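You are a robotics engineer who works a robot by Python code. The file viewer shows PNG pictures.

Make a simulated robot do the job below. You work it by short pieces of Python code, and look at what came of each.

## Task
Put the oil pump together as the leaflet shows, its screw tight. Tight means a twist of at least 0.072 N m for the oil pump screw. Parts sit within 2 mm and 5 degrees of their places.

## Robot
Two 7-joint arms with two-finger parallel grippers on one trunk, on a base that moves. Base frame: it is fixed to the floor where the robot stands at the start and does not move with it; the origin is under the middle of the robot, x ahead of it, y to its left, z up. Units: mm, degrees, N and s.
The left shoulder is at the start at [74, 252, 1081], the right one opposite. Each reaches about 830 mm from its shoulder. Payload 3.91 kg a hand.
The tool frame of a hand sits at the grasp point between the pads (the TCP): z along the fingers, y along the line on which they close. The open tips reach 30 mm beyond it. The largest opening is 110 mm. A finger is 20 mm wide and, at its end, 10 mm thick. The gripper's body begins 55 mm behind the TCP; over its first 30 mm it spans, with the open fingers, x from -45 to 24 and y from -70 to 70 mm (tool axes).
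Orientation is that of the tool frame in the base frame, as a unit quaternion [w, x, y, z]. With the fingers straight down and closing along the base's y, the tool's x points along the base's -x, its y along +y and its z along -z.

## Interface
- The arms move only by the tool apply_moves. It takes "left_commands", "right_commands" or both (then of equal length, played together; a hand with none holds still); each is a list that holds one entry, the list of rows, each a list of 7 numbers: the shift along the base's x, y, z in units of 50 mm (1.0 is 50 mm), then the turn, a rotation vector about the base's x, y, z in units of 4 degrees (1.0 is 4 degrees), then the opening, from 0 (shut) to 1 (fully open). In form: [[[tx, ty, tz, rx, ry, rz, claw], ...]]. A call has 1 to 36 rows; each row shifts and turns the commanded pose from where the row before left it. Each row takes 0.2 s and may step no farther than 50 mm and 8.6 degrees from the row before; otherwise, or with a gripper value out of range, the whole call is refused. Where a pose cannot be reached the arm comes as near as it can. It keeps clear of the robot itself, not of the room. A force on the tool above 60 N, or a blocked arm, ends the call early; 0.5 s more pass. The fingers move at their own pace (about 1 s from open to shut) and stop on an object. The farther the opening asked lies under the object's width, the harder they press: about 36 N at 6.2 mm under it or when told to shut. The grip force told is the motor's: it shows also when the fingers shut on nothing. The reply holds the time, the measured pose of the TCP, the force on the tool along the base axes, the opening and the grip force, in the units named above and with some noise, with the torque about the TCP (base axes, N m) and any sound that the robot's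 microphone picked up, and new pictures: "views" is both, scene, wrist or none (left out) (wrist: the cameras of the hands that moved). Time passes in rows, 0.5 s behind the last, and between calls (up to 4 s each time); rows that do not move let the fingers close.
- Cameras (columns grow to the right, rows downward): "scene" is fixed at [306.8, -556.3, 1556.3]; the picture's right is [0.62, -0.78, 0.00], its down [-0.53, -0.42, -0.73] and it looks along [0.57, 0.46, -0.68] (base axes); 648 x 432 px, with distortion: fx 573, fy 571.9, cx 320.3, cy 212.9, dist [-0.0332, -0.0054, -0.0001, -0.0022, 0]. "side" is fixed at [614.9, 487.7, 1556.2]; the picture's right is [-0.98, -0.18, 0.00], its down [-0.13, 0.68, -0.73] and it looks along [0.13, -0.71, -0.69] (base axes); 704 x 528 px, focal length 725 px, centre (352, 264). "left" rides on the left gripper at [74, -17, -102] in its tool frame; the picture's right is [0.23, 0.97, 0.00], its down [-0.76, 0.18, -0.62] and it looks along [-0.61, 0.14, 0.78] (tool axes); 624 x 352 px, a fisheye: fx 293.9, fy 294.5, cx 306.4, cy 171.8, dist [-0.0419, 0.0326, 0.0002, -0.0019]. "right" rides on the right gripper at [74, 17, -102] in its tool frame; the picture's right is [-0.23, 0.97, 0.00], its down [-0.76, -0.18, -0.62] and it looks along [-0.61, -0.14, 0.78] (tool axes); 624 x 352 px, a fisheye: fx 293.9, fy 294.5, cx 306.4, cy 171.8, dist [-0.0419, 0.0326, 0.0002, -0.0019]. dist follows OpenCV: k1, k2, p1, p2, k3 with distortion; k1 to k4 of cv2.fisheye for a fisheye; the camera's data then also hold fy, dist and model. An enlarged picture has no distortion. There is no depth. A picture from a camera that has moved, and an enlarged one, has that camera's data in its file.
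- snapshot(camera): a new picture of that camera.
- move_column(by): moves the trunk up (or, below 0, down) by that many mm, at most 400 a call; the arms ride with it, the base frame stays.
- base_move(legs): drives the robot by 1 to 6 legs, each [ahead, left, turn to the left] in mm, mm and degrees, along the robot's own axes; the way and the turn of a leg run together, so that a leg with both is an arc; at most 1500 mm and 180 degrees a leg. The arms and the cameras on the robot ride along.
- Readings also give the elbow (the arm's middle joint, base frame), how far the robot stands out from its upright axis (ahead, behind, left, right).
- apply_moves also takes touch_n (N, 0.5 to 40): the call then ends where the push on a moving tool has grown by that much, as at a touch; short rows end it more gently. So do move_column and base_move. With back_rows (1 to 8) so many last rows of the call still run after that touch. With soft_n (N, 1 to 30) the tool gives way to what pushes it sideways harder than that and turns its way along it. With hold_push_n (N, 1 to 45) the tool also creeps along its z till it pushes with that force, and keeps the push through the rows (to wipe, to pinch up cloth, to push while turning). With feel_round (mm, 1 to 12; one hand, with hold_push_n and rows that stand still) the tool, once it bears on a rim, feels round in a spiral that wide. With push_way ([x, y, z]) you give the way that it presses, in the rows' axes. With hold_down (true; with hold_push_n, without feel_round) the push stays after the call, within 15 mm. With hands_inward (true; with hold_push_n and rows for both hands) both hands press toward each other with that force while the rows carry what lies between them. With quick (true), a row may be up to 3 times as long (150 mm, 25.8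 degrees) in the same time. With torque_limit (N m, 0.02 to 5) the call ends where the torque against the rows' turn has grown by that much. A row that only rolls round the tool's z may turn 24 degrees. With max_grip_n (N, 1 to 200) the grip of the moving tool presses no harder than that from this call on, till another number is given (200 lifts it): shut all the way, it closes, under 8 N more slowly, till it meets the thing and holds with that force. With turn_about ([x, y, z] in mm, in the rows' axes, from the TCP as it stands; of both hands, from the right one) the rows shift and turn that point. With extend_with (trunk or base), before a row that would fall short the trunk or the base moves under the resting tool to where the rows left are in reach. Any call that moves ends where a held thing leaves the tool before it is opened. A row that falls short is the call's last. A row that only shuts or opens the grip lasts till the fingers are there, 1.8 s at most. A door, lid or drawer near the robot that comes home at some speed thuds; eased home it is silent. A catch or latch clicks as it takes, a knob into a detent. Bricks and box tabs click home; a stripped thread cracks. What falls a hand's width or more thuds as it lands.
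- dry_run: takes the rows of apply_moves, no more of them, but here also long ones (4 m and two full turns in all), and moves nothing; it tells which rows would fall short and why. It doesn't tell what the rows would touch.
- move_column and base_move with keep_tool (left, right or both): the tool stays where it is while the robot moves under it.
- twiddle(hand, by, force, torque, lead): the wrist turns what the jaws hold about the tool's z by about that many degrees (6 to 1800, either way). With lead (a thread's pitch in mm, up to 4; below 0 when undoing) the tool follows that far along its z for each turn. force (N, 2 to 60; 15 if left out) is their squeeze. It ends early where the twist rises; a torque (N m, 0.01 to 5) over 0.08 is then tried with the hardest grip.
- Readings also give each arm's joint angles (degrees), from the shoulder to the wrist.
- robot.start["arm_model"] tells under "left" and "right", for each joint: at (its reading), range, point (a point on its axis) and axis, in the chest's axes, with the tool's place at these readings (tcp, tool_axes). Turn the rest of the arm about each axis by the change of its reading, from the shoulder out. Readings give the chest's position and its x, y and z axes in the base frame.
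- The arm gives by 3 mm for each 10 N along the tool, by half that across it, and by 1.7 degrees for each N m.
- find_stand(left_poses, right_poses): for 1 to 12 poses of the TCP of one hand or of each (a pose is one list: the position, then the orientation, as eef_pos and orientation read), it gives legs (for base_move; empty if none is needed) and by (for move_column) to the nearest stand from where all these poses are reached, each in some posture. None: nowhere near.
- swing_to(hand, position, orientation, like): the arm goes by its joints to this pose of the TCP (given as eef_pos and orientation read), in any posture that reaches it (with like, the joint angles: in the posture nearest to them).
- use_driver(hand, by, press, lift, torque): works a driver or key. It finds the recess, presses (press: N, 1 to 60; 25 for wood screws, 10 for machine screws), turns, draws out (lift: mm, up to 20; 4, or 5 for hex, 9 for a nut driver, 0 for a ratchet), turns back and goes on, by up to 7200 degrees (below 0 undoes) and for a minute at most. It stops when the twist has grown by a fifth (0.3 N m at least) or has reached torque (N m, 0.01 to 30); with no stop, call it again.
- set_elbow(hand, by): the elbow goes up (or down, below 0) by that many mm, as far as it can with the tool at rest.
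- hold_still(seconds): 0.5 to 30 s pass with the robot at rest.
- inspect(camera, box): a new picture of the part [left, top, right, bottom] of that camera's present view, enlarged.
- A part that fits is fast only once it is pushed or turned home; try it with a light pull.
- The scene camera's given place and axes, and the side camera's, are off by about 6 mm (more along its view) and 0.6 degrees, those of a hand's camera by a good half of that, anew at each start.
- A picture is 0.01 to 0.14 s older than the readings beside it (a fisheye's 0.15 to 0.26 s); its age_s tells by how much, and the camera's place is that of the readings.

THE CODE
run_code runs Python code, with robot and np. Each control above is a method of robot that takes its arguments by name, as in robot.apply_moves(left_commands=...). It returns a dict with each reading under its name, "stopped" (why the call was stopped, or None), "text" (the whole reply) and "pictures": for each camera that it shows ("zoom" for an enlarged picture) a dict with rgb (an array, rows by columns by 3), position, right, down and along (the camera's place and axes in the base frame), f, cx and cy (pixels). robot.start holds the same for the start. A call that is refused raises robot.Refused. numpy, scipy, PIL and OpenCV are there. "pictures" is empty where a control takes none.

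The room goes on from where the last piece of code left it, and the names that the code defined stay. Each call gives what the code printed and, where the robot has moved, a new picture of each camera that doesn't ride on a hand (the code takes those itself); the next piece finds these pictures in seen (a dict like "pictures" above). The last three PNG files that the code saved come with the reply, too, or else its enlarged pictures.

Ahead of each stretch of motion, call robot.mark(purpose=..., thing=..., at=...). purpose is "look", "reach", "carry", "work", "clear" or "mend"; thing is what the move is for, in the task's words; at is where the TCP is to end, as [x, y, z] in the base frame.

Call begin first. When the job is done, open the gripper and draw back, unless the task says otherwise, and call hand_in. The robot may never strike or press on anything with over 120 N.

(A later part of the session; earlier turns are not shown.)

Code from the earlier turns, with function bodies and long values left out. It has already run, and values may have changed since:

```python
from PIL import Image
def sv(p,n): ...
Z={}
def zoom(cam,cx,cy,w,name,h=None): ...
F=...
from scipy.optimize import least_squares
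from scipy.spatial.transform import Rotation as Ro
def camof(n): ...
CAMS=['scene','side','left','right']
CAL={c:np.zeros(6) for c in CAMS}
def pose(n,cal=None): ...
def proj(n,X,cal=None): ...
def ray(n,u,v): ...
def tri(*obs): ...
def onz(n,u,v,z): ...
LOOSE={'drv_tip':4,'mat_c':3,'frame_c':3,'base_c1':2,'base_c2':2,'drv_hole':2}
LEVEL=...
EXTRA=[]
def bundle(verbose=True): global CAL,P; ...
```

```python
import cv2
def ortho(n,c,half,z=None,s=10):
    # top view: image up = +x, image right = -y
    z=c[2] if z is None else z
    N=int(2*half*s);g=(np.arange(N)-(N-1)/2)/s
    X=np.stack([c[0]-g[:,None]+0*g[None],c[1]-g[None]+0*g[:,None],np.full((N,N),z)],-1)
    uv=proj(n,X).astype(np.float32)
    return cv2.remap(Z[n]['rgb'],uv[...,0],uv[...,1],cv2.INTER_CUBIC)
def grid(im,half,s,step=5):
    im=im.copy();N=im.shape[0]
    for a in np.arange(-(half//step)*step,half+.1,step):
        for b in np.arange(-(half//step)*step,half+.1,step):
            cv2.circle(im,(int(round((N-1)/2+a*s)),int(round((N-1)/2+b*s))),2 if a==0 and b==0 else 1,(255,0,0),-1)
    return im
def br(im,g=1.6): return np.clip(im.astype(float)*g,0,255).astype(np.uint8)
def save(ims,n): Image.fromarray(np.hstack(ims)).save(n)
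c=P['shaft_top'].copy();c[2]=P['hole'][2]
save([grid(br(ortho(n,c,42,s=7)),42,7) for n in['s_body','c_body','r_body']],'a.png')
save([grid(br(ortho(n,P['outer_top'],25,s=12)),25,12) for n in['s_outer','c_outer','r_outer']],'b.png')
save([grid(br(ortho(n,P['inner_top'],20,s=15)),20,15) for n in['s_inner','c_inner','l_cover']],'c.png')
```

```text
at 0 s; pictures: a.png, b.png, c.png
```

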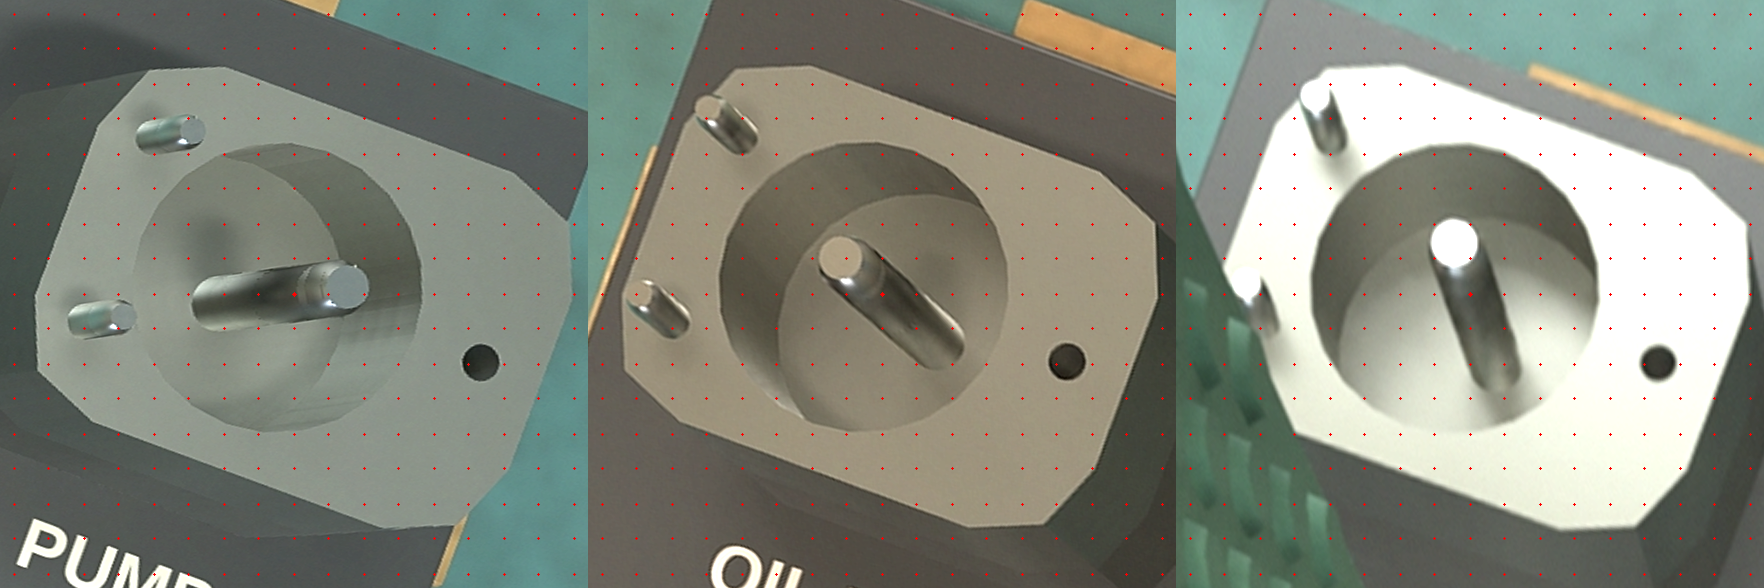

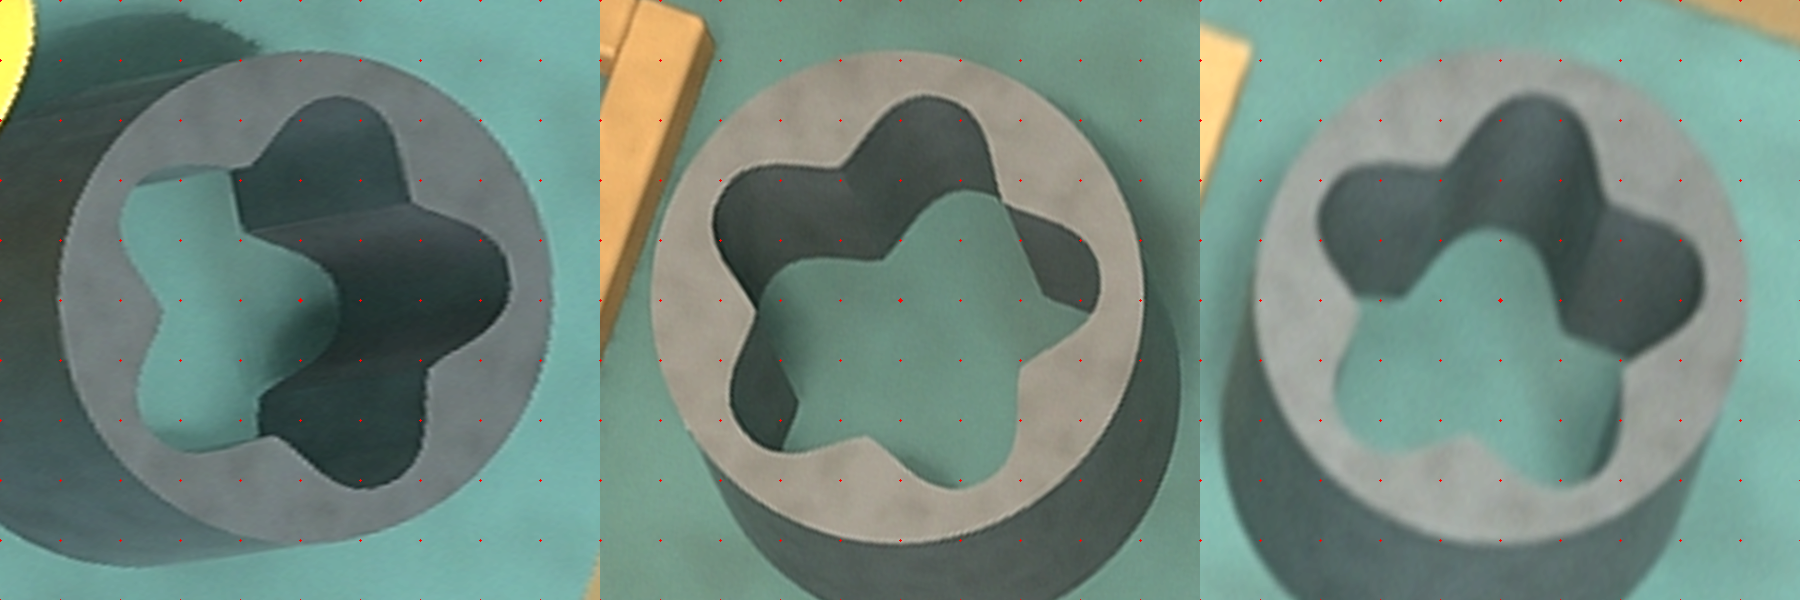

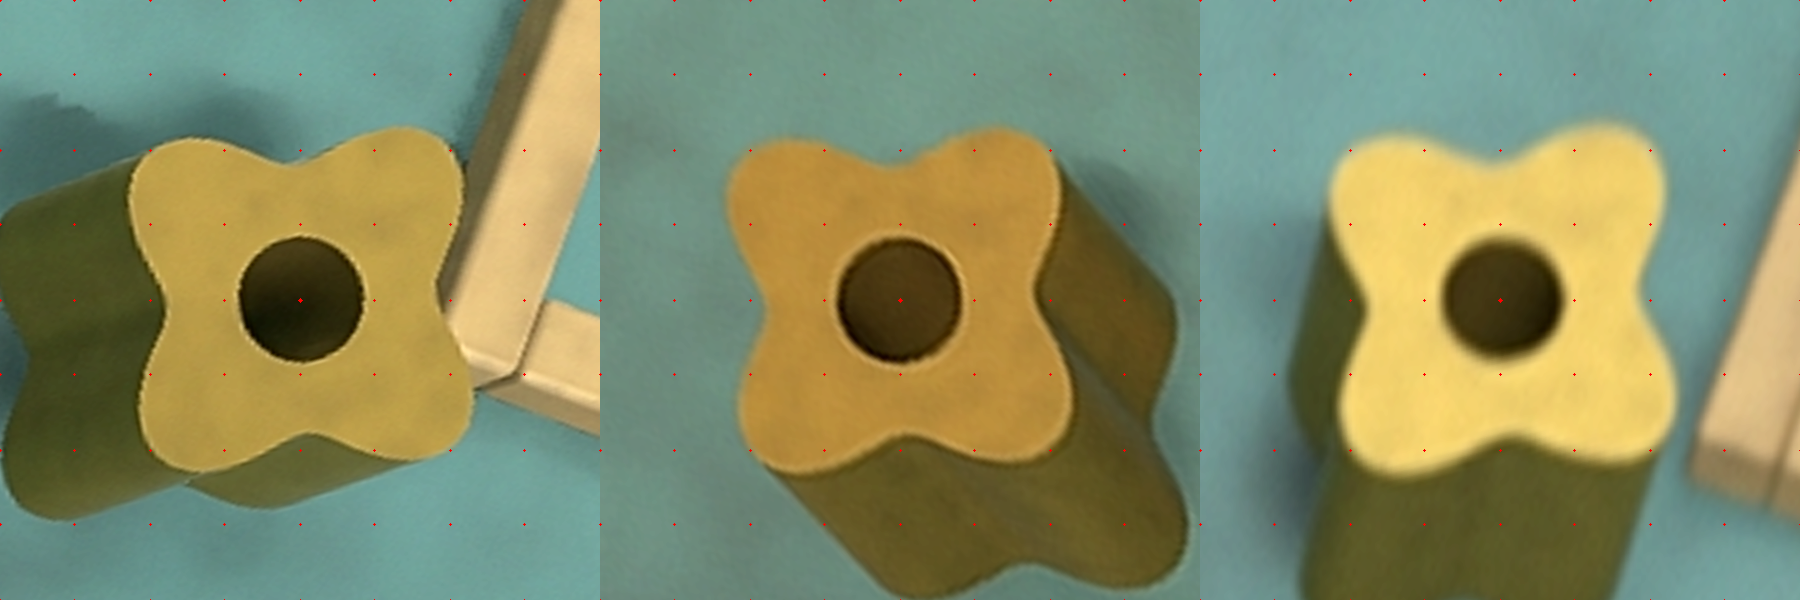

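```python
def Rdown(yaw): return Ro.from_euler('z',yaw,degrees=True)*Ro.from_quat([0,1,0,0])
def q_of(R): x,y,z,w=R.as_quat(); return [w,x,y,z]
def R_of(q): return Ro.from_quat([q[1],q[2],q[3],q[0]])
def ps(p,yaw): return [float(a) for a in list(p)+q_of(Rdown(yaw))]
allp=[ps([759,-349,870],15),ps([695,-108,904],-10),ps([825,-77,870],2),ps([695,-108,904],25),ps([828,56,868],0),ps([693,-244,875],0),ps([685,-135,908],-65),ps([685,-135,908],-155),ps([695,-108,980],0)]
print(robot.find_stand(right_poses=allp)['text'])
print(robot.find_stand(right_poses=[allp[i] for i in (0,1,2,3,5,6,7,8)],left_poses=[allp[4],allp[1]])['text'])
for p in allp: print(np.round(p[:3]),robot.find_stand(right_poses=[p])['text'])
for c in['side','scene']:
    r=robot.snapshot(camera=c);Z[{'side':'s','scene':'c'}[c]+'_full']=r['pictures'][c]
for uv in [(577,200),(385,527),(533,266),(141,431),(302,238),(102,440)]: print(uv,onz('s_full',*uv,828))
print(tri(('s_full',201,55),('c_full',521,130)))
zoom('side',158,180,60,'l3b');zoom('side',210,142,60,'l4b');zoom('side',620,330,118,'s_fing')
```

```text
legs: [[300.0, 75.0, 0.0]]
by: 0.0
legs: [[300.0, 75.0, 0.0], [0.0, 0.0, -15.0]]
by: 0.0
[ 759. -349.  870.] legs: [[225.0, 0.0, 0.0]]
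by: 0.0
[ 695. -108.  904.] legs: [[150.0, 0.0, 0.0]]
by: 0.0
[825. -77. 870.] legs: [[300.0, 75.0, 0.0]]
by: 0.0
[ 695. -108.  904.] legs: [[150.0, 0.0, 0.0]]
by: 0.0
[828.  56. 868.] legs: [[300.0, 75.0, 0.0]]
by: 0.0
[ 693. -244.  875.] legs: [[150.0, 0.0, 0.0]]
by: 0.0
[ 685. -135.  908.] legs: [[150.0, 0.0, 0.0]]
by: 0.0
[ 685. -135.  908.] legs: [[150.0, 0.0, 0.0]]
by: 0.0
[ 695. -108.  980.] legs: [[150.0, 0.0, 0.0]]
by: 0.0
(577, 200) [ 436.1  -474.48  828.  ]
(385, 527) [652.88 128.24 828.  ]
(533, 266) [ 503.78 -305.72  828.  ]
(141, 431) [953.61  64.18 828.  ]
(302, 238) [ 848.65 -304.24  828.  ]
(102, 440) [993.5   84.17 828.  ]
(array([ 989.21, -359.11, 1089.25]), [1.52, 1.52])
at 0 s; pictures: scene, side, l3b.png, l4b.png, s_fing.png
```

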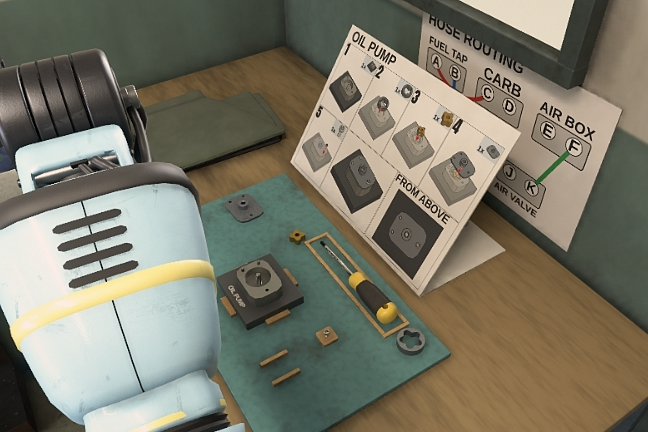

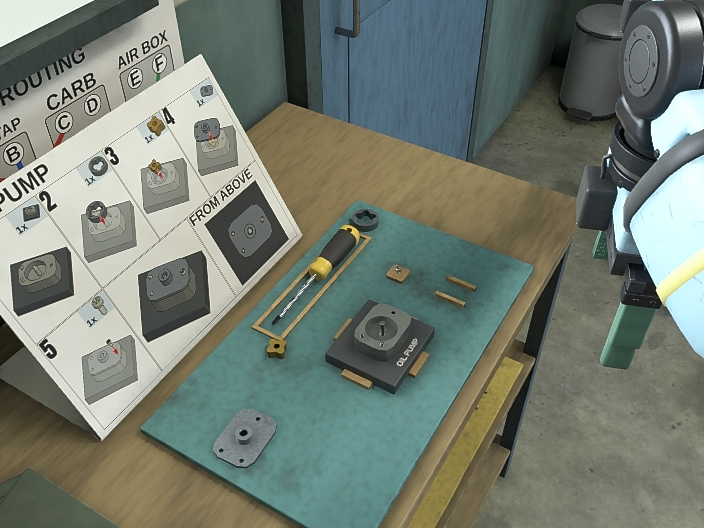

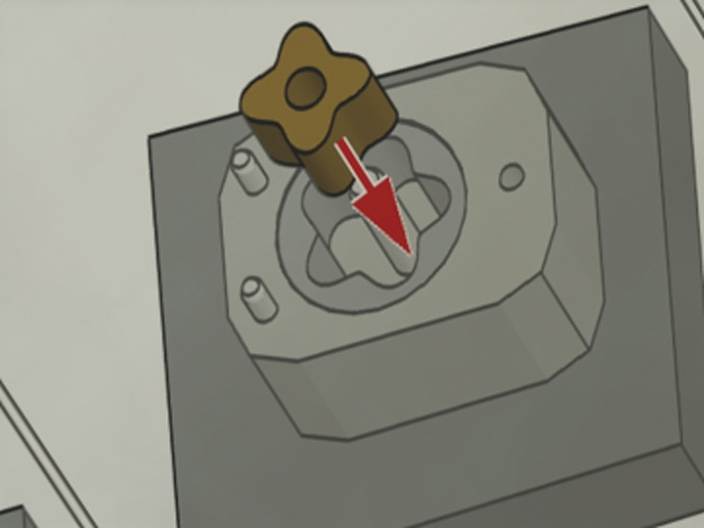

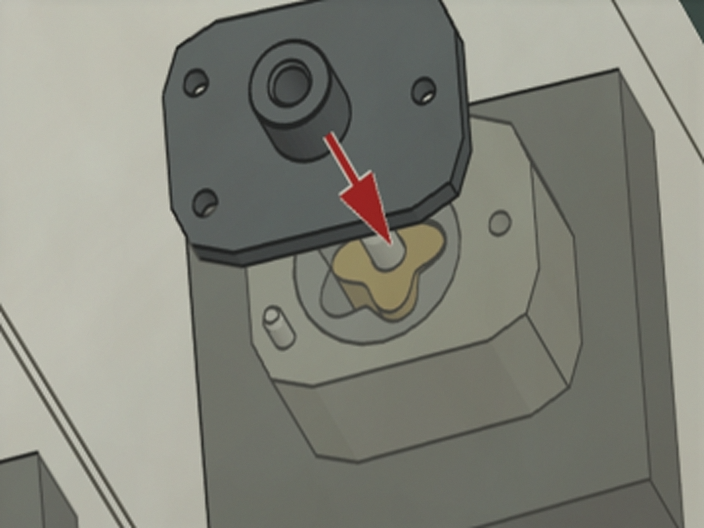

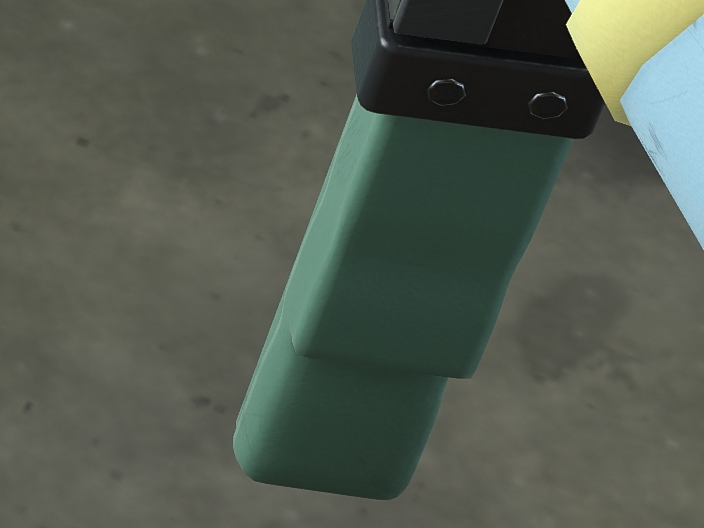

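```python
def fray(n,u,v):
    p=Z[n];K=np.array([[p['f'],0,p['cx']],[0,p['fy'],p['cy']],[0,0,1]])
    a=cv2.fisheye.undistortPoints(np.array([[[u,v]]],float),K,np.array(p['dist'],float))[0,0]
    o,R=pose(n);d=R@np.array([a[0],a[1],1]);return o,d/np.linalg.norm(d)
def fonz(n,u,v,z): o,d=fray(n,u,v);return o+d*(z-o[2])/d[2]
U=np.array([np.cos(np.radians(-20)),np.sin(np.radians(-20)),0]);V=np.array([-U[1],U[0],0])
for nm,uv,z in [('side table edge',(880,320),828),('side table edge',(1165,5),828),('floor corner',(925,82),0),('floor',(860,12),0),('floor',(820,195),0),('bench edge',(880,330),828),('bench edge',(480,130),828),('shelf',(805,195),300)]:
    X=fonz('left0',uv[0]/2,uv[1]/2,z);print(nm,X,round(X@U),round(X@V))
X=onz('c_full',200,70,828);print('wall',X,X@U,X@V)
AM=robot.start['arm_model']
def fk(hand,q):
    m=AM[hand];T=np.eye(4);pts=[]
    for a,p,ax,qq in zip(m['at'],m['point'],m['axis'],q):
        R=Ro.from_rotvec(np.radians(qq-a)*np.array(ax)/np.linalg.norm(ax)).as_matrix();A=np.eye(4);A[:3,:3]=R;A[:3,3]=np.array(p)-R@p
        pts.append((T@np.r_[p,1])[:3]);T=T@A
    return (T@np.r_[m['tcp'],1])[:3],T[:3,:3]@np.array(m['tool_axes']).T,np.array(pts)
CH0=np.array(robot.start['chest position']);CR0=np.array(robot.start['chest axes']).T
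def ik(hand,p,R,stand,q0):
    Rz=Ro.from_euler('z',stand[2],degrees=True).as_matrix();o=Rz@CH0+[stand[0],stand[1],0];C=Rz@CR0
    pl=C.T@(np.array(p)-o);Rl=C.T@R.as_matrix();rg=np.array(AM[hand]['range'])
    def res(q):
        a,b,_=fk(hand,q);return np.r_[a-pl,300*Ro.from_matrix(b@Rl.T).as_rotvec(),.003*(q-q0)]
    s=least_squares(res,np.clip(q0,rg[:,0]+.1,rg[:,1]-.1),bounds=(rg[:,0],rg[:,1]))
    return s.x,np.linalg.norm(s.fun[:6]),o+C@fk(hand,s.x)[2][3]
for u0,v0 in[(215,170),(215,220)]:
    st=[*(u0*U+v0*V)[:2],-20];print(st);q=np.array(AM['right']['at'])
    for p,y in[([759,-349,870],15),([695,-108,904],-10),([825,-77,870],2),([695,-108,904],25),([828,56,868],20),([695,-108,904],17),([693,-244,875],70),([685,-135,908],160),([685,-135,908],-20),([685,-135,908],-110)]:
        q,e,el=ik('right',p,Rdown(y),st,q);print(p,y,np.round(q),round(e,1),np.round(el))
zoom('left',500,70,240,'l_room')
```

```text
side table edge [659.93 365.11 828.  ] 495 569
side table edge [242.06 521.33 828.  ] 49 573
floor corner [467.64 795.71   0.  ] 167 908
floor [377.57 577.12   0.  ] 157 671
floor [830.18 650.18   0.  ] 558 895
bench edge [671.   371.49 828.  ] 503 579
bench edge [570.15 -29.21 828.  ] 546 168
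shelf [740.16 476.07 300.  ] 533 701
wall [1147.91  516.31  828.  ] 902.0981166471261 877.782680953943
[np.float64(260.177337834334), np.float64(86.21341471858567), -20]
[759, -349, 870] 15 [123.  34. -96.  75.  93. -85.   5.] 0.0 [ 462. -428. 1086.]
[695, -108, 904] -10 [127.  19. -95. 100.  95. -86.  71.] 0.0 [ 519. -361. 1114.]
[825, -77, 870] 2 [122.  -2. -96.  57.  94. -85.  37.] 0.0 [ 569. -248. 1083.]
[695, -108, 904] 25 [127.  19. -94. 100.  95. -86.  36.] 0.0 [ 519. -361. 1110.]
[828, 56, 868] 20 [118. -23. -90.  38.  88. -88.  21.] 4.9 [ 573. -128. 1067.]
[695, -108, 904] 17 [121.  19. -88. 100.  90. -92.  44.] 0.0 [ 520. -362. 1083.]
[693, -244, 875] 70 [119.  36. -90. 100.  88. -89. -26.] 0.0 [ 452. -436. 1071.]
[685, -135, 908] 160 [ 122.   24.  -88.  103.   91.  -92. -100.] 0.0 [ 504. -384. 1086.]
[685, -135, 908] -20 [124.  24. -90. 103.  93. -90.  79.] 0.0 [ 503. -384. 1096.]
[685, -135, 908] -110 [125.  24. -92. 103.  94. -89. 169.] 0.0 [ 503. -384. 1103.]
[np.float64(277.27834500061743), np.float64(133.19804575788106), -20]
[759, -349, 870] 15 [123.  39. -97.  74.  93. -85.   0.] 0.0 [ 456. -400. 1086.]
[695, -108, 904] -10 [128.  27. -96. 105.  95. -86.  68.] 0.0 [ 507. -352. 1114.]
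[825, -77, 870] 2 [123.   6. -96.  67.  94. -85.  38.] 0.0 [ 571. -250. 1086.]
[695, -108, 904] 25 [127.  27. -95. 105.  94. -87.  33.] 0.0 [ 507. -352. 1110.]
[828, 56, 868] 20 [121. -12. -96.  54.  94. -86.  26.] 0.0 [ 594. -144. 1080.]
[695, -108, 904] 17 [127.  27. -95. 105.  95. -86.  41.] 0.0 [ 507. -352. 1110.]
[693, -244, 875] 70 [124.  43. -97. 102.  91. -85. -31.] 0.0 [ 436. -413. 1093.]
[685, -135, 908] 160 [ 126.   32.  -93.  108.   94.  -88. -104.] 0.0 [ 488. -372. 1105.]
[685, -135, 908] -20 [ 132.   31. -100.  108.   98.  -83.   75.] 0.0 [ 486. -369. 1132.]
[685, -135, 908] -110 [ 136.   31. -105.  108.  100.  -79.  165.] 0.0 [ 486. -365. 1151.]
at 0 s; pictures: l_room.png
```

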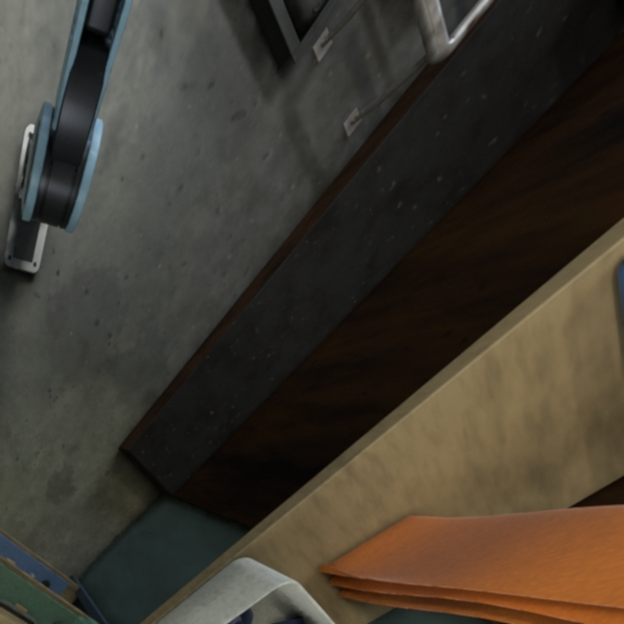

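```python
for uv,z in [((60,228),200),((60,228),0),((22,270),0),((122,450),0),((122,450),300),((295,62),0),((435,60),300)]:
    X=onz('l_room',*uv,z);print(uv,X,round(X@U),round(X@V))
zoom('left',330,85,300,'l_room2');zoom('right',380,85,300,'r_room2');zoom('side',590,400,228,'s_room')
for n in['l_room','l_room2','r_room2']: print({k:v for k,v in Z[n].items() if k!='rgb'})
```

```text
(60, 228) [ 77.38 161.89 200.  ] 17 179
(60, 228) [ 13.28 185.05   0.  ] -51 178
(22, 270) [ 97.05 116.86   0.  ] 51 143
(122, 450) [384.63 579.49   0.  ] 163 676
(122, 450) [392.13 450.59 300.  ] 214 558
(295, 62) [-287.58  566.01    0.  ] -464 434
(435, 60) [-170.94  650.22  300.  ] -383 553
{'position': array([ 412.7,   40.2, 1257.4]), 'right': array([-0.23,  0.97, -0.  ]), 'down': array([0.76, 0.18, 0.62]), 'along': array([ 0.61,  0.14, -0.78]), 'f': 307.9, 'cx': -36.5, 'cy': 660.2, 'age_s': 0.239}
{'position': array([ 412.7,   40.2, 1257.4]), 'right': array([-0.23,  0.97, -0.  ]), 'down': array([0.76, 0.18, 0.62]), 'along': array([ 0.61,  0.14, -0.78]), 'f': 468.4, 'cx': 250.7, 'cy': 497.5, 'age_s': 0.239}
{'position': array([ 363.6, -220.5, 1269. ]), 'right': array([ 0.22,  0.97, -0.  ]), 'down': array([ 0.76, -0.18,  0.62]), 'along': array([ 0.61, -0.14, -0.78]), 'f': 425.8, 'cx': 130.5, 'cy': 502.3, 'age_s': 0.22}
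at 0 s; pictures: l_room2.png, r_room2.png, s_room.png
```

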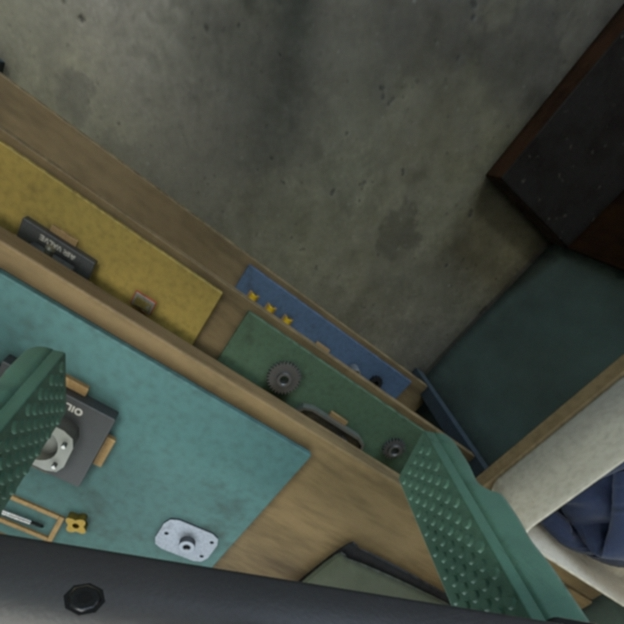

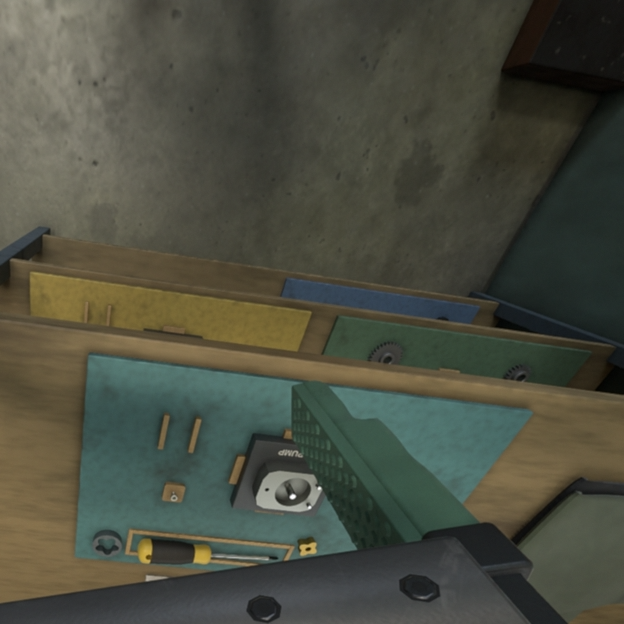

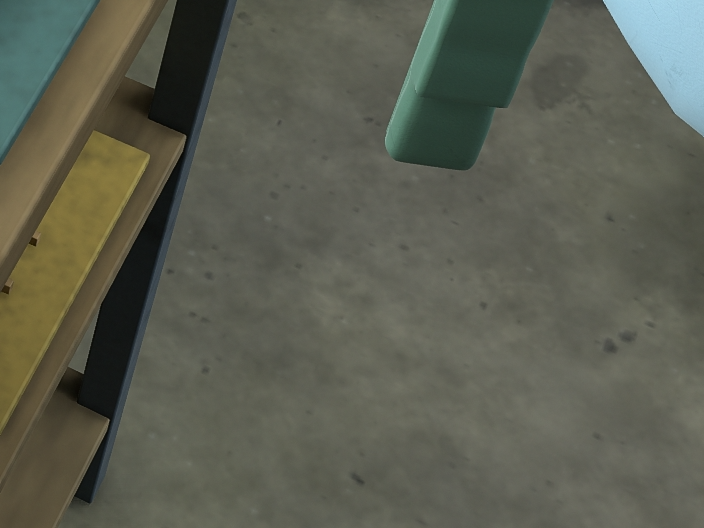

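```python
zoom('right',574,100,100,'r_shelf');zoom('left',520,150,200,'l_shelf')
zoom('side',600,240,118,'s_rfing')
for z in (800,900,1000,1100):
    print(z,fonz('left0',440,160,z)@V,fonz('right0',1200/2,130/2,z)@V)
```

```text
800 594.227249046497 600.4093098797663
900 503.4179411244419 455.14127164920967
1000 412.6086332023867 309.8732334186533
1100 321.79932528033163 164.6051951880967
at 0 s; pictures: r_shelf.png, l_shelf.png, s_rfing.png
```

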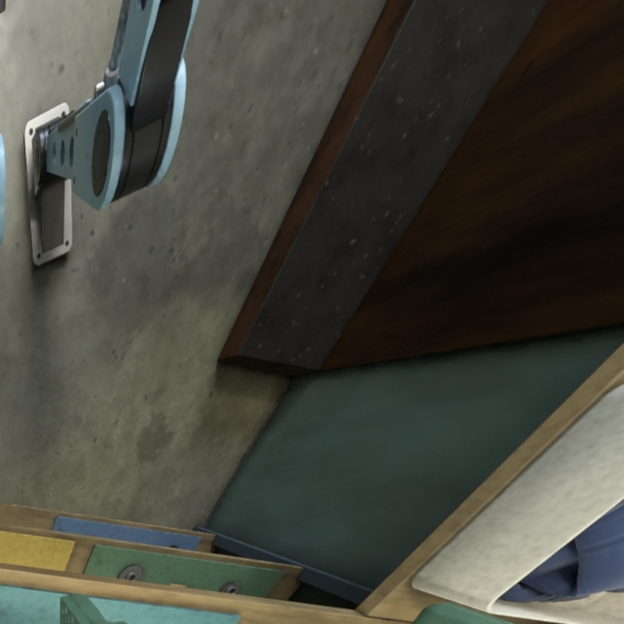

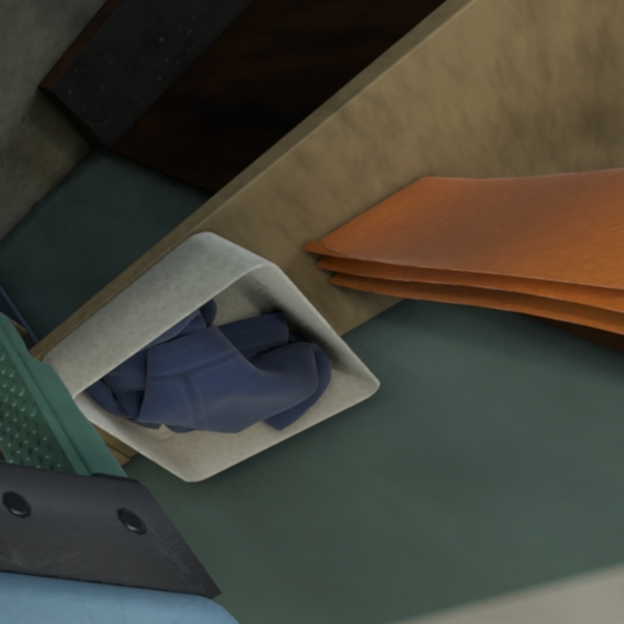

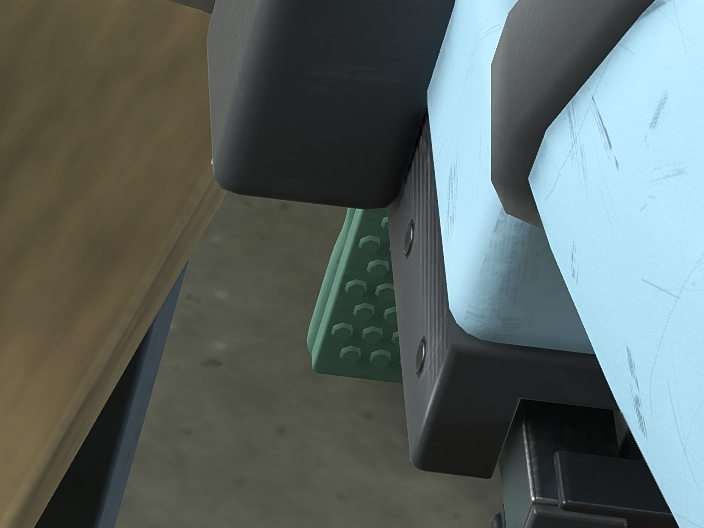

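```python
robot.mark(purpose='reach',thing='outer rotor',at=[738,-164,1167])
r=robot.base_move(legs=[[300,75,0]]);print(r['text']);LAST=r
def snap(c,name):
    r=robot.snapshot(camera=c); p=r['pictures'][c]; Z[name]=p
    Image.fromarray(p['rgb']).resize((1248,704),Image.LANCZOS).save(name+'.png')
snap('right','r1')
```

```text
time_s: 2.4
left_eef_pos: [788.0, 132.3, 1154.7]
left_orientation: [0.001, 0.0, 1.0, -0.001]
left_wrist_force: [-0.7, 0.0, 0.1]
left_ft_torque: [-0.01, 0.03, -0.01]
left_width: 109.9
left_grasp_force: 0.0
left_joint angles: [143.2, 15.2, -74.3, 80.3, -70.9, 113.7, -107.8]
left_elbow: [671.2, 387.2, 1212.0]
right_eef_pos: [738.9, -162.8, 1166.1]
right_orientation: [-0.001, -0.001, 1.0, -0.001]
right_wrist_force: [0.6, 0.0, -0.1]
right_ft_torque: [0.0, 0.02, -0.02]
right_width: 110.2
right_grasp_force: 0.0
right_joint angles: [151.4, 45.6, -80.7, 100.2, 118.8, -115.2, 63.0]
right_elbow: [589.8, -395.0, 1214.9]
trunk travel left (down, up): [-345.0, 169.0]
robot x, y, heading: [298.7, 76.3, 0.3]
stands out: [534.0, 307.0, 385.0, 540.0]
chest position: [356.3, 75.9, 1091.1]
chest axes: [[0.8563, 0.0014, -0.5165], [-0.0017, 1.0, -0.0001], [0.5165, 0.0009, 0.8563]]
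at 2 s; pictures: scene, side, r1.png
```

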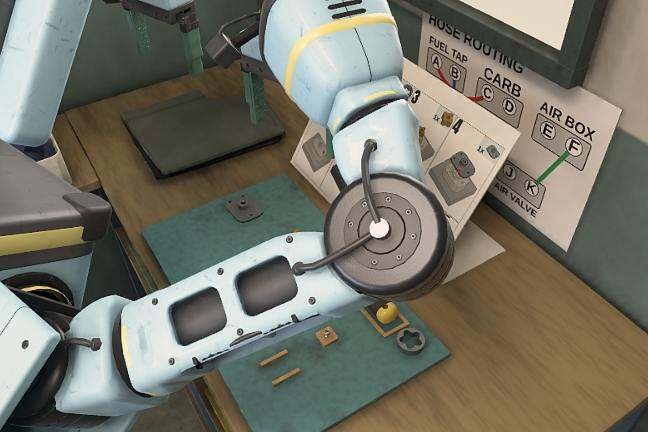

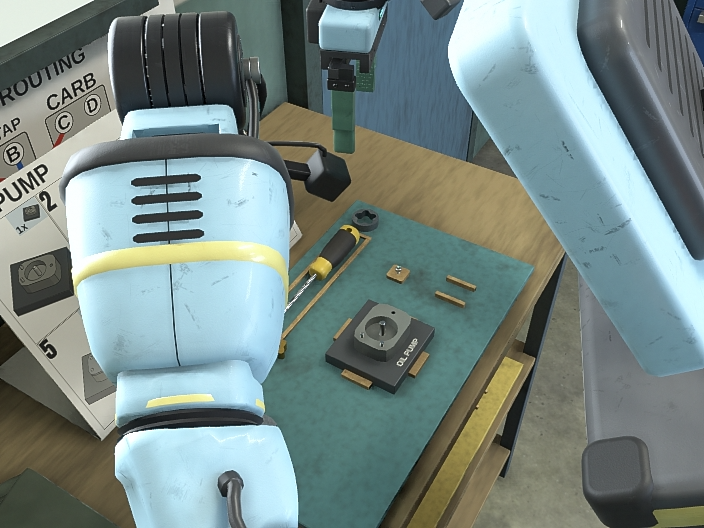

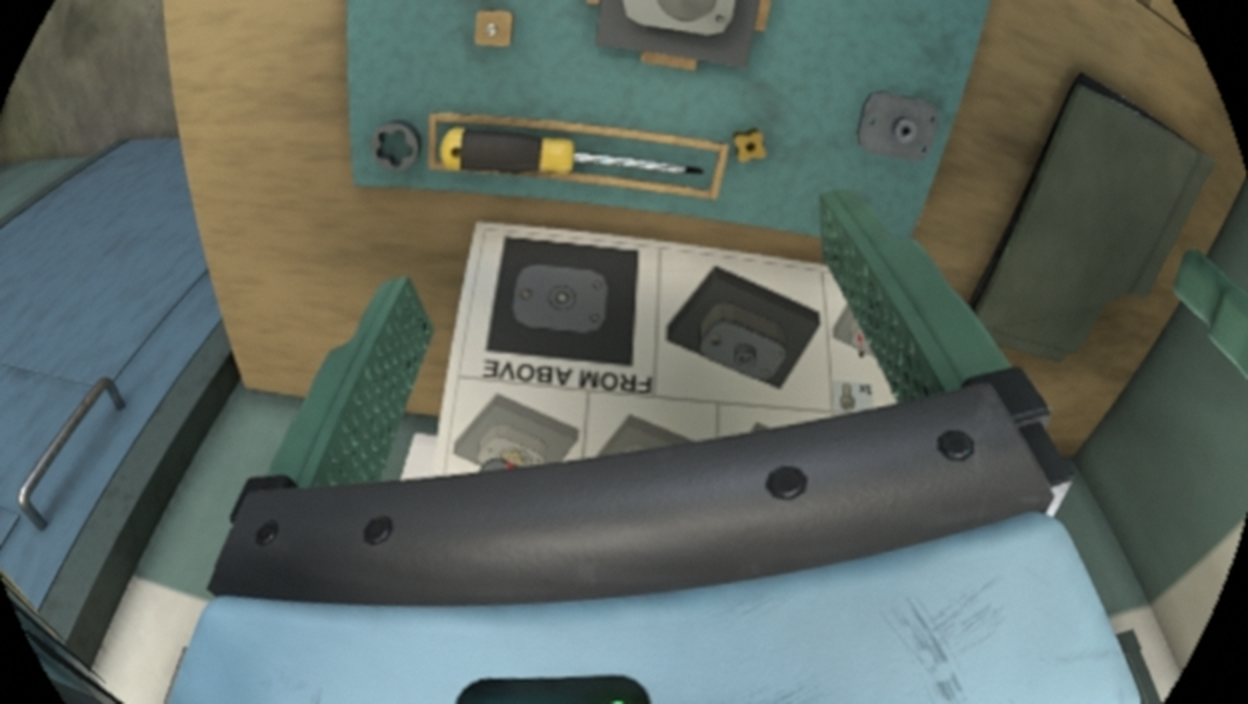

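```python
from scipy.ndimage import map_coordinates, gaussian_filter
PRE={'side':'s','scene':'c','left':'l','right':'r'}
def fullproj(n,X):
    p=Z[n];o,R=pose(n);c=(np.asarray(X,float)-o)@R
    if p.get('model')=='fisheye':
        K=np.array([[p['f'],0,p['cx']],[0,p['fy'],p['cy']],[0,0,1]])
        return cv2.fisheye.distortPoints(np.array([[c[:2]/c[2]]]),K,np.array(p['dist'],float))[0,0]
    return np.array([p['cx'],p['cy']])+p['f']*c[:2]/c[2]
def zat(cam,X,w,name,show=True):
    n=PRE[cam]+'_now';Z[n]=robot.snapshot(camera=cam)['pictures'][cam];H,W=Z[n]['rgb'].shape[:2]
    u,v=fullproj(n,X);h=w if cam in('left','right') else w*H/W
    u=np.clip(u,w/2,W-w/2);v=np.clip(v,h/2,H-h/2)
    p=robot.inspect(camera=cam,box=[int(round(a)) for a in(u-w/2,v-h/2,u+w/2,v+h/2)])['pictures']['zoom'];Z[name]=p
    if show: sv(p,name+'.png')
    return p
def edges(n,pts,nrm,rng=1.0,sig=1.0):
    # offset (mm along nrm) of the strongest edge near each model point
    im=gaussian_filter(Z[n]['rgb'].astype(float),(sig,sig,0));t=np.linspace(-rng,rng,81)
    uv=proj(n,pts[:,None]+t[None,:,None]*nrm[:,None])
    I=np.stack([map_coordinates(im[...,k],[uv[...,1],uv[...,0]],order=3,mode='nearest') for k in range(3)],-1)
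    g=np.linalg.norm(np.gradient(I,axis=1),axis=2);i=g.argmax(1)
    H,W=im.shape[:2];ok=(i>1)&(i<79)&(uv[:,40,0]>2)&(uv[:,40,0]<W-3)&(uv[:,40,1]>2)&(uv[:,40,1]<H-3)
    return t[i],g.max(1)*ok
def fitcirc(n,c,r,rng=1.0,arc=None,fixr=False,it=3):
    c=np.array(c,float);a=np.radians(np.arange(0,360,3.) if arc is None else arc);N=np.c_[np.cos(a),np.sin(a),0*a]
    for k in range(it):
        t,w=edges(n,c+r*N,N,rng if k==0 else max(rng/2,.35));m=w>0.1*np.median(w[w>0])
        s=least_squares(lambda x:(N[m,:2]@x[:2]+(0 if fixr else x[2])-t[m]),np.zeros(3),loss='cauchy',f_scale=.08)
        c[:2]+=s.x[:2];r+=0 if fixr else s.x[2]
    return c,r,float(np.median(abs(s.fun)))
def crop(n,X,half=40,k=4):
    u,v=proj(n,X);M=np.array([[k,0,k*(half-u)],[0,k,k*(half-v)]]);im=cv2.warpAffine(Z[n]['rgb'],M,(2*half*k,2*half*k),flags=cv2.INTER_CUBIC);cv2.circle(im,(half*k,half*k),2,(255,0,0),-1);return im
for nm,k in[('r1_outer','outer_top'),('r1_inner','inner_top'),('r1_cover','cover_boss'),('r1_body','hole'),('r1_screw','screw')]: zat('right',P[k],104,nm,False)
for nm,k in[('l1_cover','cover_boss'),('l1_inner','inner_top')]: zat('left',P[k],104,nm,False)
save([crop(n,P[k]) for n,k in[('r1_inner','inner_top'),('r1_cover','cover_boss'),('r1_body','hole'),('r1_screw','screw'),('l1_cover','cover_boss'),('l1_inner','inner_top')]],'a.png')
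P['pocket']=np.array([695.8,-105.9,P['hole'][2]])
for k,r,ns in[('outer_top',20.4,['s_outer','c_outer','r_outer','r1_outer']),('pocket',20.6,['s_body','c_body','r_body']),('hole',2.6,['s_body','c_body','r_body']),('inner_top',4.15,['s_inner','c_inner','r_body','l_cover','r1_inner','l1_inner']),('cover_boss',9.5,['s_cover','c_cover','l_cover','r1_cover','l1_cover']),('cover_hA',2.6,['s_cover','c_cover','l_cover','r1_cover','l1_cover'])]:
    for n in ns: print(k,n,*fitcirc(n,P[k],r,1.5))
sv(Z['r1_outer'],'b.png')
```

```text
outer_top s_outer [ 759.1  -349.12  845.87] 20.561674628750886 0.037464744396300736
outer_top c_outer [ 759.12 -348.41  845.87] 20.53283358795756 0.017587408026864246
outer_top r_outer [ 759.21 -348.79  845.87] 20.597139591251647 0.037862112598772035
outer_top r1_outer [ 758.18 -348.41  845.87] 20.493286464577334 0.019429235201157864
pocket s_body [ 695.73 -106.18  873.97] 20.631743648365106 0.04198998172572597
pocket c_body [ 695.84 -105.96  873.97] 20.63179180553908 0.038672838429533805
pocket r_body [ 695.64 -106.39  873.97] 20.601501794333412 0.03788301084101123
hole s_body [ 685.01 -135.27  873.97] 2.605619139274452 0.01840639974966038
hole c_body [ 685.15 -135.02  873.97] 2.622157504638697 0.003318765306555303
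hole r_body [ 684.93 -135.47  873.97] 2.509576301207113 0.018431517420434362
inner_top s_inner [825.34 -76.63 845.93] 4.1572251636506845 0.018852370893257316
inner_top c_inner [825.26 -76.52 845.93] 4.180895050303809 0.01713778585048327
inner_top r_body [825.46 -76.81 845.93] 4.052602424623056 0.01795208292600983
inner_top l_cover [825.35 -76.71 845.93] 4.038861079430479 0.017584500417410748
inner_top r1_inner [825.53 -77.72 845.93] 4.096107600683267 0.0008920747439766531
inner_top l1_inner [826.64 -76.92 845.93] 2.868439125687775 0.08700975456902996
cover_boss s_cover [828.29  56.12 847.65] 9.643185006562977 0.03678054048686744
cover_boss c_cover [828.16  56.02 847.65] 10.066318773537027 0.09262618705927714
cover_boss l_cover [827.76  55.9  847.65] 9.51938347656559 0.07276368703176794
cover_boss r1_cover [829.    53.99 847.65] 9.860120528312986 0.07048236346632619
cover_boss l1_cover [827.87  56.68 847.65] 9.63066025508675 0.07308046705106902
cover_hA s_cover [849.38  77.46 837.85] 2.7634228243999956 0.01863217735956578
cover_hA c_cover [849.34  77.53 837.85] 2.744079052723136 0.01913637426276251
cover_hA l_cover [849.22  77.26 837.85] 2.596693964060587 0.002081314335127738
cover_hA r1_cover [850.13  75.45 837.85] 2.668342917663014 0.015904035080696766
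cover_hA l1_cover [849.31  77.76 837.85] 2.699388508491318 0.23077009902228257
at 2 s; pictures: a.png, b.png
```

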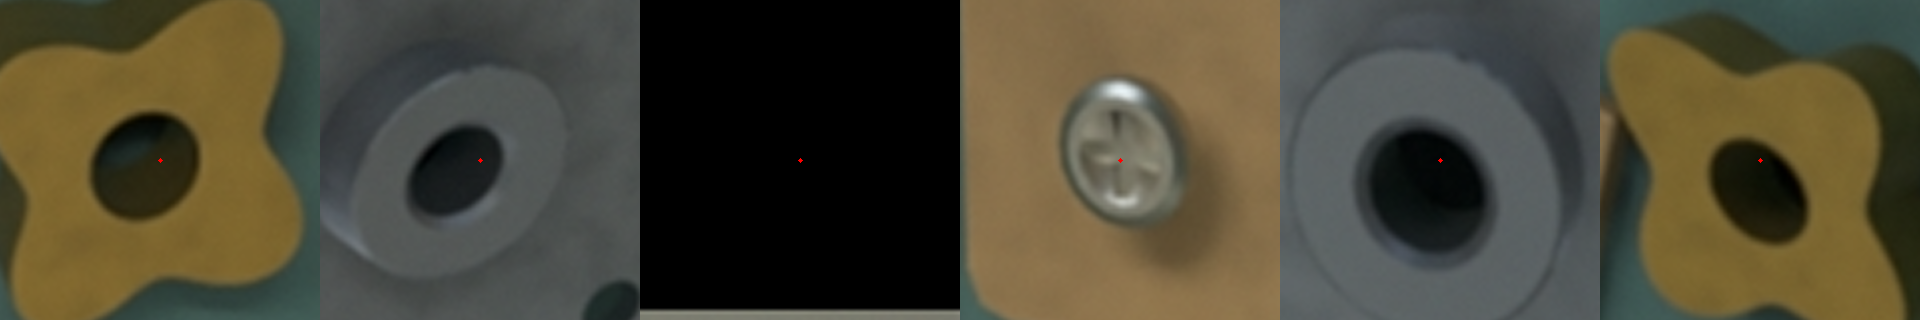

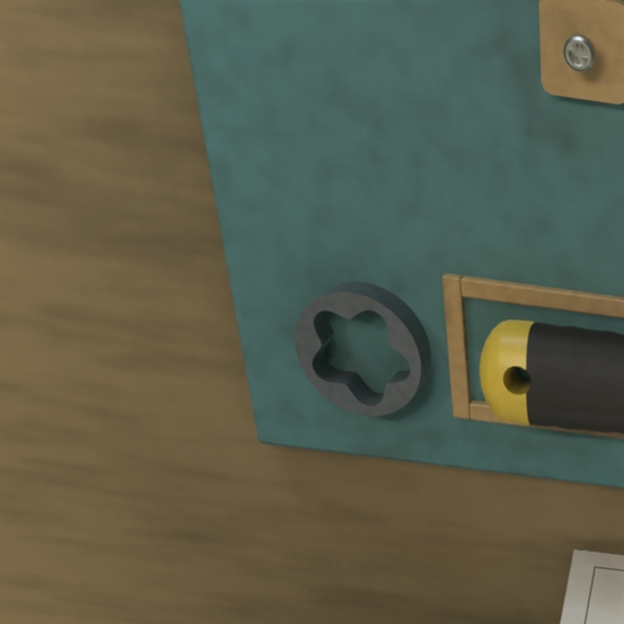

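```python
def addc(k,n,r,rng=1.5,c0=None,**kw):
    c,rr,e=fitcirc(n,P[k] if c0 is None else c0,r,rng,**kw);u,v=proj(n,c)
    F[k]=[o for o in F.get(k,[]) if o[0]!=n]+[(n,float(u),float(v))];return c,round(rr,2),round(e,3)
for k,r,ns in[('outer_top',20.5,['s_outer','c_outer','r_outer','r1_outer']),('pocket',20.6,['s_body','c_body','r_body']),('hole',2.6,['s_body','c_body','r_body']),('inner_top',4.15,['s_inner','c_inner','r_body','l_cover','r1_inner']),('cover_hA',2.7,['s_cover','c_cover','l_cover','r1_cover']),('cover_hB',2.7,['s_cover','c_cover','l_cover']),('cover_h',2.7,['s_cover','c_cover','l_cover'])]:
    for n in ns: addc(k,n,r)
for k in('cover_hB','cover_h'): print(addc(k,'r1_cover',2.7,c0=P[k]+[.8,-2,0]))
def addcrop(k,n,du,dv,kk=4): u,v=proj(n,P[k]);F[k]+=[(n,u+du/kk,v+dv/kk)]
addcrop('cover_boss','r1_cover',459-480,175-160);addcrop('screw','r1_screw',1119-1120,156-160);addcrop('cover_boss','l1_cover',1427-1440,193-160);addcrop('inner_top','l1_inner',1759-1760,191-160)
F['mat_c']+=[('r1_outer',258,442)];F['drv_hole']+=[('r1_outer',517,381)];F['screw']+=[('r1_outer',578,53)]
PC={}
def gkey(n): return None if n[0] in 'sc' else (n[0],)+tuple(np.round(Z[n]['position'],1))+tuple(np.round(Z[n]['along'],4))
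_pc={}
def pose(n,cal=None,pc=None):
    p=Z[n];cal=cal or CAL;pc=PC if pc is None else pc
    if '_R' not in p:
        R=np.array([p['right'],p['down'],p['along']],float).T;U_,_,Vt=np.linalg.svd(R);p['_R']=U_@Vt;p['_g']=gkey(n)
    R=p['_R'];x=cal[camof(n)]+pc.get(p['_g'],0)
    return np.array(p['position'],float)+R@x[:3], R@Ro.from_rotvec(np.radians(x[3:])).as_matrix()
def proj(n,X,ps_=None):
    o,R=ps_ or pose(n);p=Z[n];c=(np.asarray(X)-o)@R
    return np.stack([p['cx']+p['f']*c[...,0]/c[...,2],p['cy']+p['f']*c[...,1]/c[...,2]],-1)
LEVEL+=[('pocket','hole')]
def bundle(show=None):
    global CAL,P,PC
    ks=list(F);ns=sorted({o[0] for k in ks for o in F[k]});gs=sorted({gkey(n) for n in ns}-{None});G=len(gs);i0=24+6*G
    x0=np.concatenate([CAL[c] for c in CAMS]+[PC.get(g,np.zeros(6)) for g in gs]+[P[k] if k in P else tri(*F[k])[0] for k in ks])
    def res(x):
        cal={c:x[6*i:6*i+6] for i,c in enumerate(CAMS)};pc=dict(zip(gs,x[24:i0].reshape(-1,6)));X=dict(zip(ks,x[i0:].reshape(-1,3)));r=[]
        for c in CAMS: r+=list(cal[c]/(np.array([3.5,3.5,6,.4,.4,.4])*(1 if c in('scene','side') else .55)))
        for g in gs: r+=list(pc[g]/np.array([.25,.25,.25,.08,.08,.08]))
        pp={n:pose(n,cal,pc) for n in ns}
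        for k in ks:
            for n,u,v in F[k]: r+=list((proj(n,X[k],pp[n])-[u,v])/(.7*LOOSE.get(k,1)))
        for a,b in LEVEL: r.append((X[a][2]-X[b][2])/.1)
        for e in EXTRA: r+=list(np.atleast_1d(e(X,cal)))
        return np.array(r)
    s=least_squares(res,x0,method='lm');x=s.x
    CAL={c:x[6*i:6*i+6] for i,c in enumerate(CAMS)};PC.update(dict(zip(gs,x[24:i0].reshape(-1,6))));P.update(dict(zip(ks,x[i0:].reshape(-1,3))))
    sd=np.sqrt(np.diag(np.linalg.inv(s.jac.T@s.jac)))
    print('cost',round(2*s.cost,1),len(s.fun)-len(x))
    for i,c in enumerate(CAMS): print(c,CAL[c],sd[6*i:6*i+6])
    for i,k in enumerate(ks):
        if show is None or k in show: print(k,P[k],sd[i0+3*i:i0+3+3*i],tri(*F[k])[1])
bundle()
def cur(hand='right'): return np.array(LAST[hand+'_eef_pos'],float),R_of(LAST[hand+'_orientation'])
def plan(hand,pts,R1,op,step=42,rstep=7.5,nmin=2,op0=None,start=None,corner=40):
    p0,R0=start or cur(hand);W=[p0]+[np.array(p,float) for p in pts];path=[W[0]]
    for i in range(1,len(W)-1):
        a,b,c=W[i-1],W[i],W[i+1];la=np.linalg.norm(a-b);lc=np.linalg.norm(c-b)
        A=b+(a-b)/la*min(corner,la/2);C=b+(c-b)/lc*min(corner,lc/2)
        path+=[(1-t)**2*A+2*t*(1-t)*b+t*t*C for t in np.linspace(0,1,12)]
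    path=np.array(path+[W[-1]]);s=np.r_[0,np.cumsum(np.linalg.norm(np.diff(path,axis=0),axis=1))]+1e-9*np.arange(len(path))
    rv=np.zeros(3) if R1 is None else np.degrees((R1*R0.inv()).as_rotvec())
    n=max(nmin,int(np.ceil(max(s[-1]/step,np.linalg.norm(rv)/rstep)*1.5)));t=np.linspace(0,1,n+1);e=3*t*t-2*t**3
    Q=np.stack([np.interp(e*s[-1],s,path[:,k]) for k in range(3)],1)
    return [[*map(float,d/50),*map(float,rv*de/4),float(op/110)] for d,de in zip(np.diff(Q,axis=0),np.diff(e))]
def yaw_of(R):
    M=R.as_matrix();return np.degrees(np.arctan2(-M[0,1],M[1,1]))
def rep(r,hand='right'):
    global LAST
    LAST={**LAST,**r};p,R=cur(hand)
    print('t',r.get('time_s'),'pos',p,'yaw %.2f'%yaw_of(R),'lean',np.degrees(R.as_matrix()[:2,2]),'F',r[hand+'_wrist_force'],'T',r[hand+'_ft_torque'],'w',r[hand+'_width'],'g',r[hand+'_grasp_force'],'stop',r['stopped'])
    std=('time_s','left_','right_','trunk','robot x','stands','chest')
    for l in r['text'].split('\n'):
        if not l.startswith(std) or 'mean' in l: print('  >',l)
def run(rows,hand='right',**kw):
    r=robot.apply_moves(**{hand+'_commands':[rows]},**kw);rep(r,hand);return r
o=P['outer_top'];tg=[o[0],o[1],o[2]+62]
rows=plan('right',[[o[0]-5,o[1],o[2]+130],tg],Rdown(20),54,corner=80)
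print(robot.dry_run(right_commands=[rows])['text'])
```

```text
(array([823.56,  83.76, 837.69]), np.float64(2.68), 0.016)
(array([820.69,  27.29, 837.79]), np.float64(2.74), 0.017)
cost 71.2 116
scene [-6.14  4.87 -2.2  -0.07 -0.25  1.2 ] [2.02 1.99 2.26 0.11 0.12 0.1 ]
side [-2.2   1.35 -6.12 -0.25 -0.32  0.08] [2.18 2.09 2.24 0.12 0.13 0.1 ]
left [-0.95  1.43  3.14  0.01  0.12 -0.08] [1.36 1.33 2.   0.12 0.12 0.1 ]
right [-1.1   0.33 -1.98  0.27 -0.2  -0.27] [1.37 1.37 1.97 0.12 0.11 0.1 ]
shaft_top [ 695.15 -108.64  879.48] [1.74 1.42 1.91] [0.03, 0.2, 0.21]
hole [ 685.19 -135.36  870.92] [1.74 1.42 1.91] [0.13, 0.02, 0.15, 0.19]
pinA_top [717.68 -88.64 877.48] [1.75 1.43 1.91] [0.14, 0.08, 0.1, 0.2, 0.16]
pinB_top [691.26 -78.78 877.46] [1.73 1.42 1.91] [0.14, 0.34, 0.27, 0.02, 0.09]
base_c1 [ 723.46 -174.69  847.62] [1.81 1.48 1.98] [0.4, 0.23, 0.27]
base_c2 [761.36 -72.05 847.62] [1.82 1.48 1.99] [0.34, 0.71, 0.76, 0.27, 0.25]
outer_top [ 759.18 -349.77  842.34] [1.91 1.61 2.03] [0.43, 0.15, 0.04, 0.22, 0.12]
inner_top [826.43 -76.79 842.34] [1.87 1.5  2.03] [0.21, 0.09, 0.09, 0.15, 0.15, 0.03, 0.07]
cover_boss [829.64  56.26 844.03] [1.87 1.54 2.04] [0.11, 0.03, 0.12, 0.17, 0.13]
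cover_h [821.38  29.11 834.12] [1.88 1.53 2.05] [0.05, 0.06, 0.05, 0.04]
cover_hA [850.99  77.79 834.11] [1.92 1.57 2.06] [0.03, 0.02, 0.03, 0.04]
cover_hB [824.09  86.04 834.11] [1.88 1.56 2.05] [0.02, 0.04, 0.03, 0.02]
drv_tip [ 843.17 -116.12  835.7 ] [1.98 1.6  2.17] [0.54, 0.35, 0.41, 0.48]
drv_hole [ 773.6  -293.8   861.89] [1.89 1.56 2.03] [0.21, 0.19, 0.22, 0.13, 0.24]
mat_c [ 782.51 -405.56  829.51] [2.02 1.73 2.17] [0.3, 0.22, 0.28, 0.26, 0.23]
frame_c [ 743.47 -314.43  833.65] [1.93 1.61 2.11] [0.41, 0.54, 0.36, 1.22]
screw [ 693.04 -244.37  846.22] [1.81 1.48 1.97] [0.08, 0.1, 0.15, 0.25, 0.31, 0.1, 0.23]
pocket [ 696.04 -106.23  870.92] [1.74 1.43 1.91] [0.04, 0.12, 0.14]
every row is in reach
at 2 s; pictures: scene, side
```

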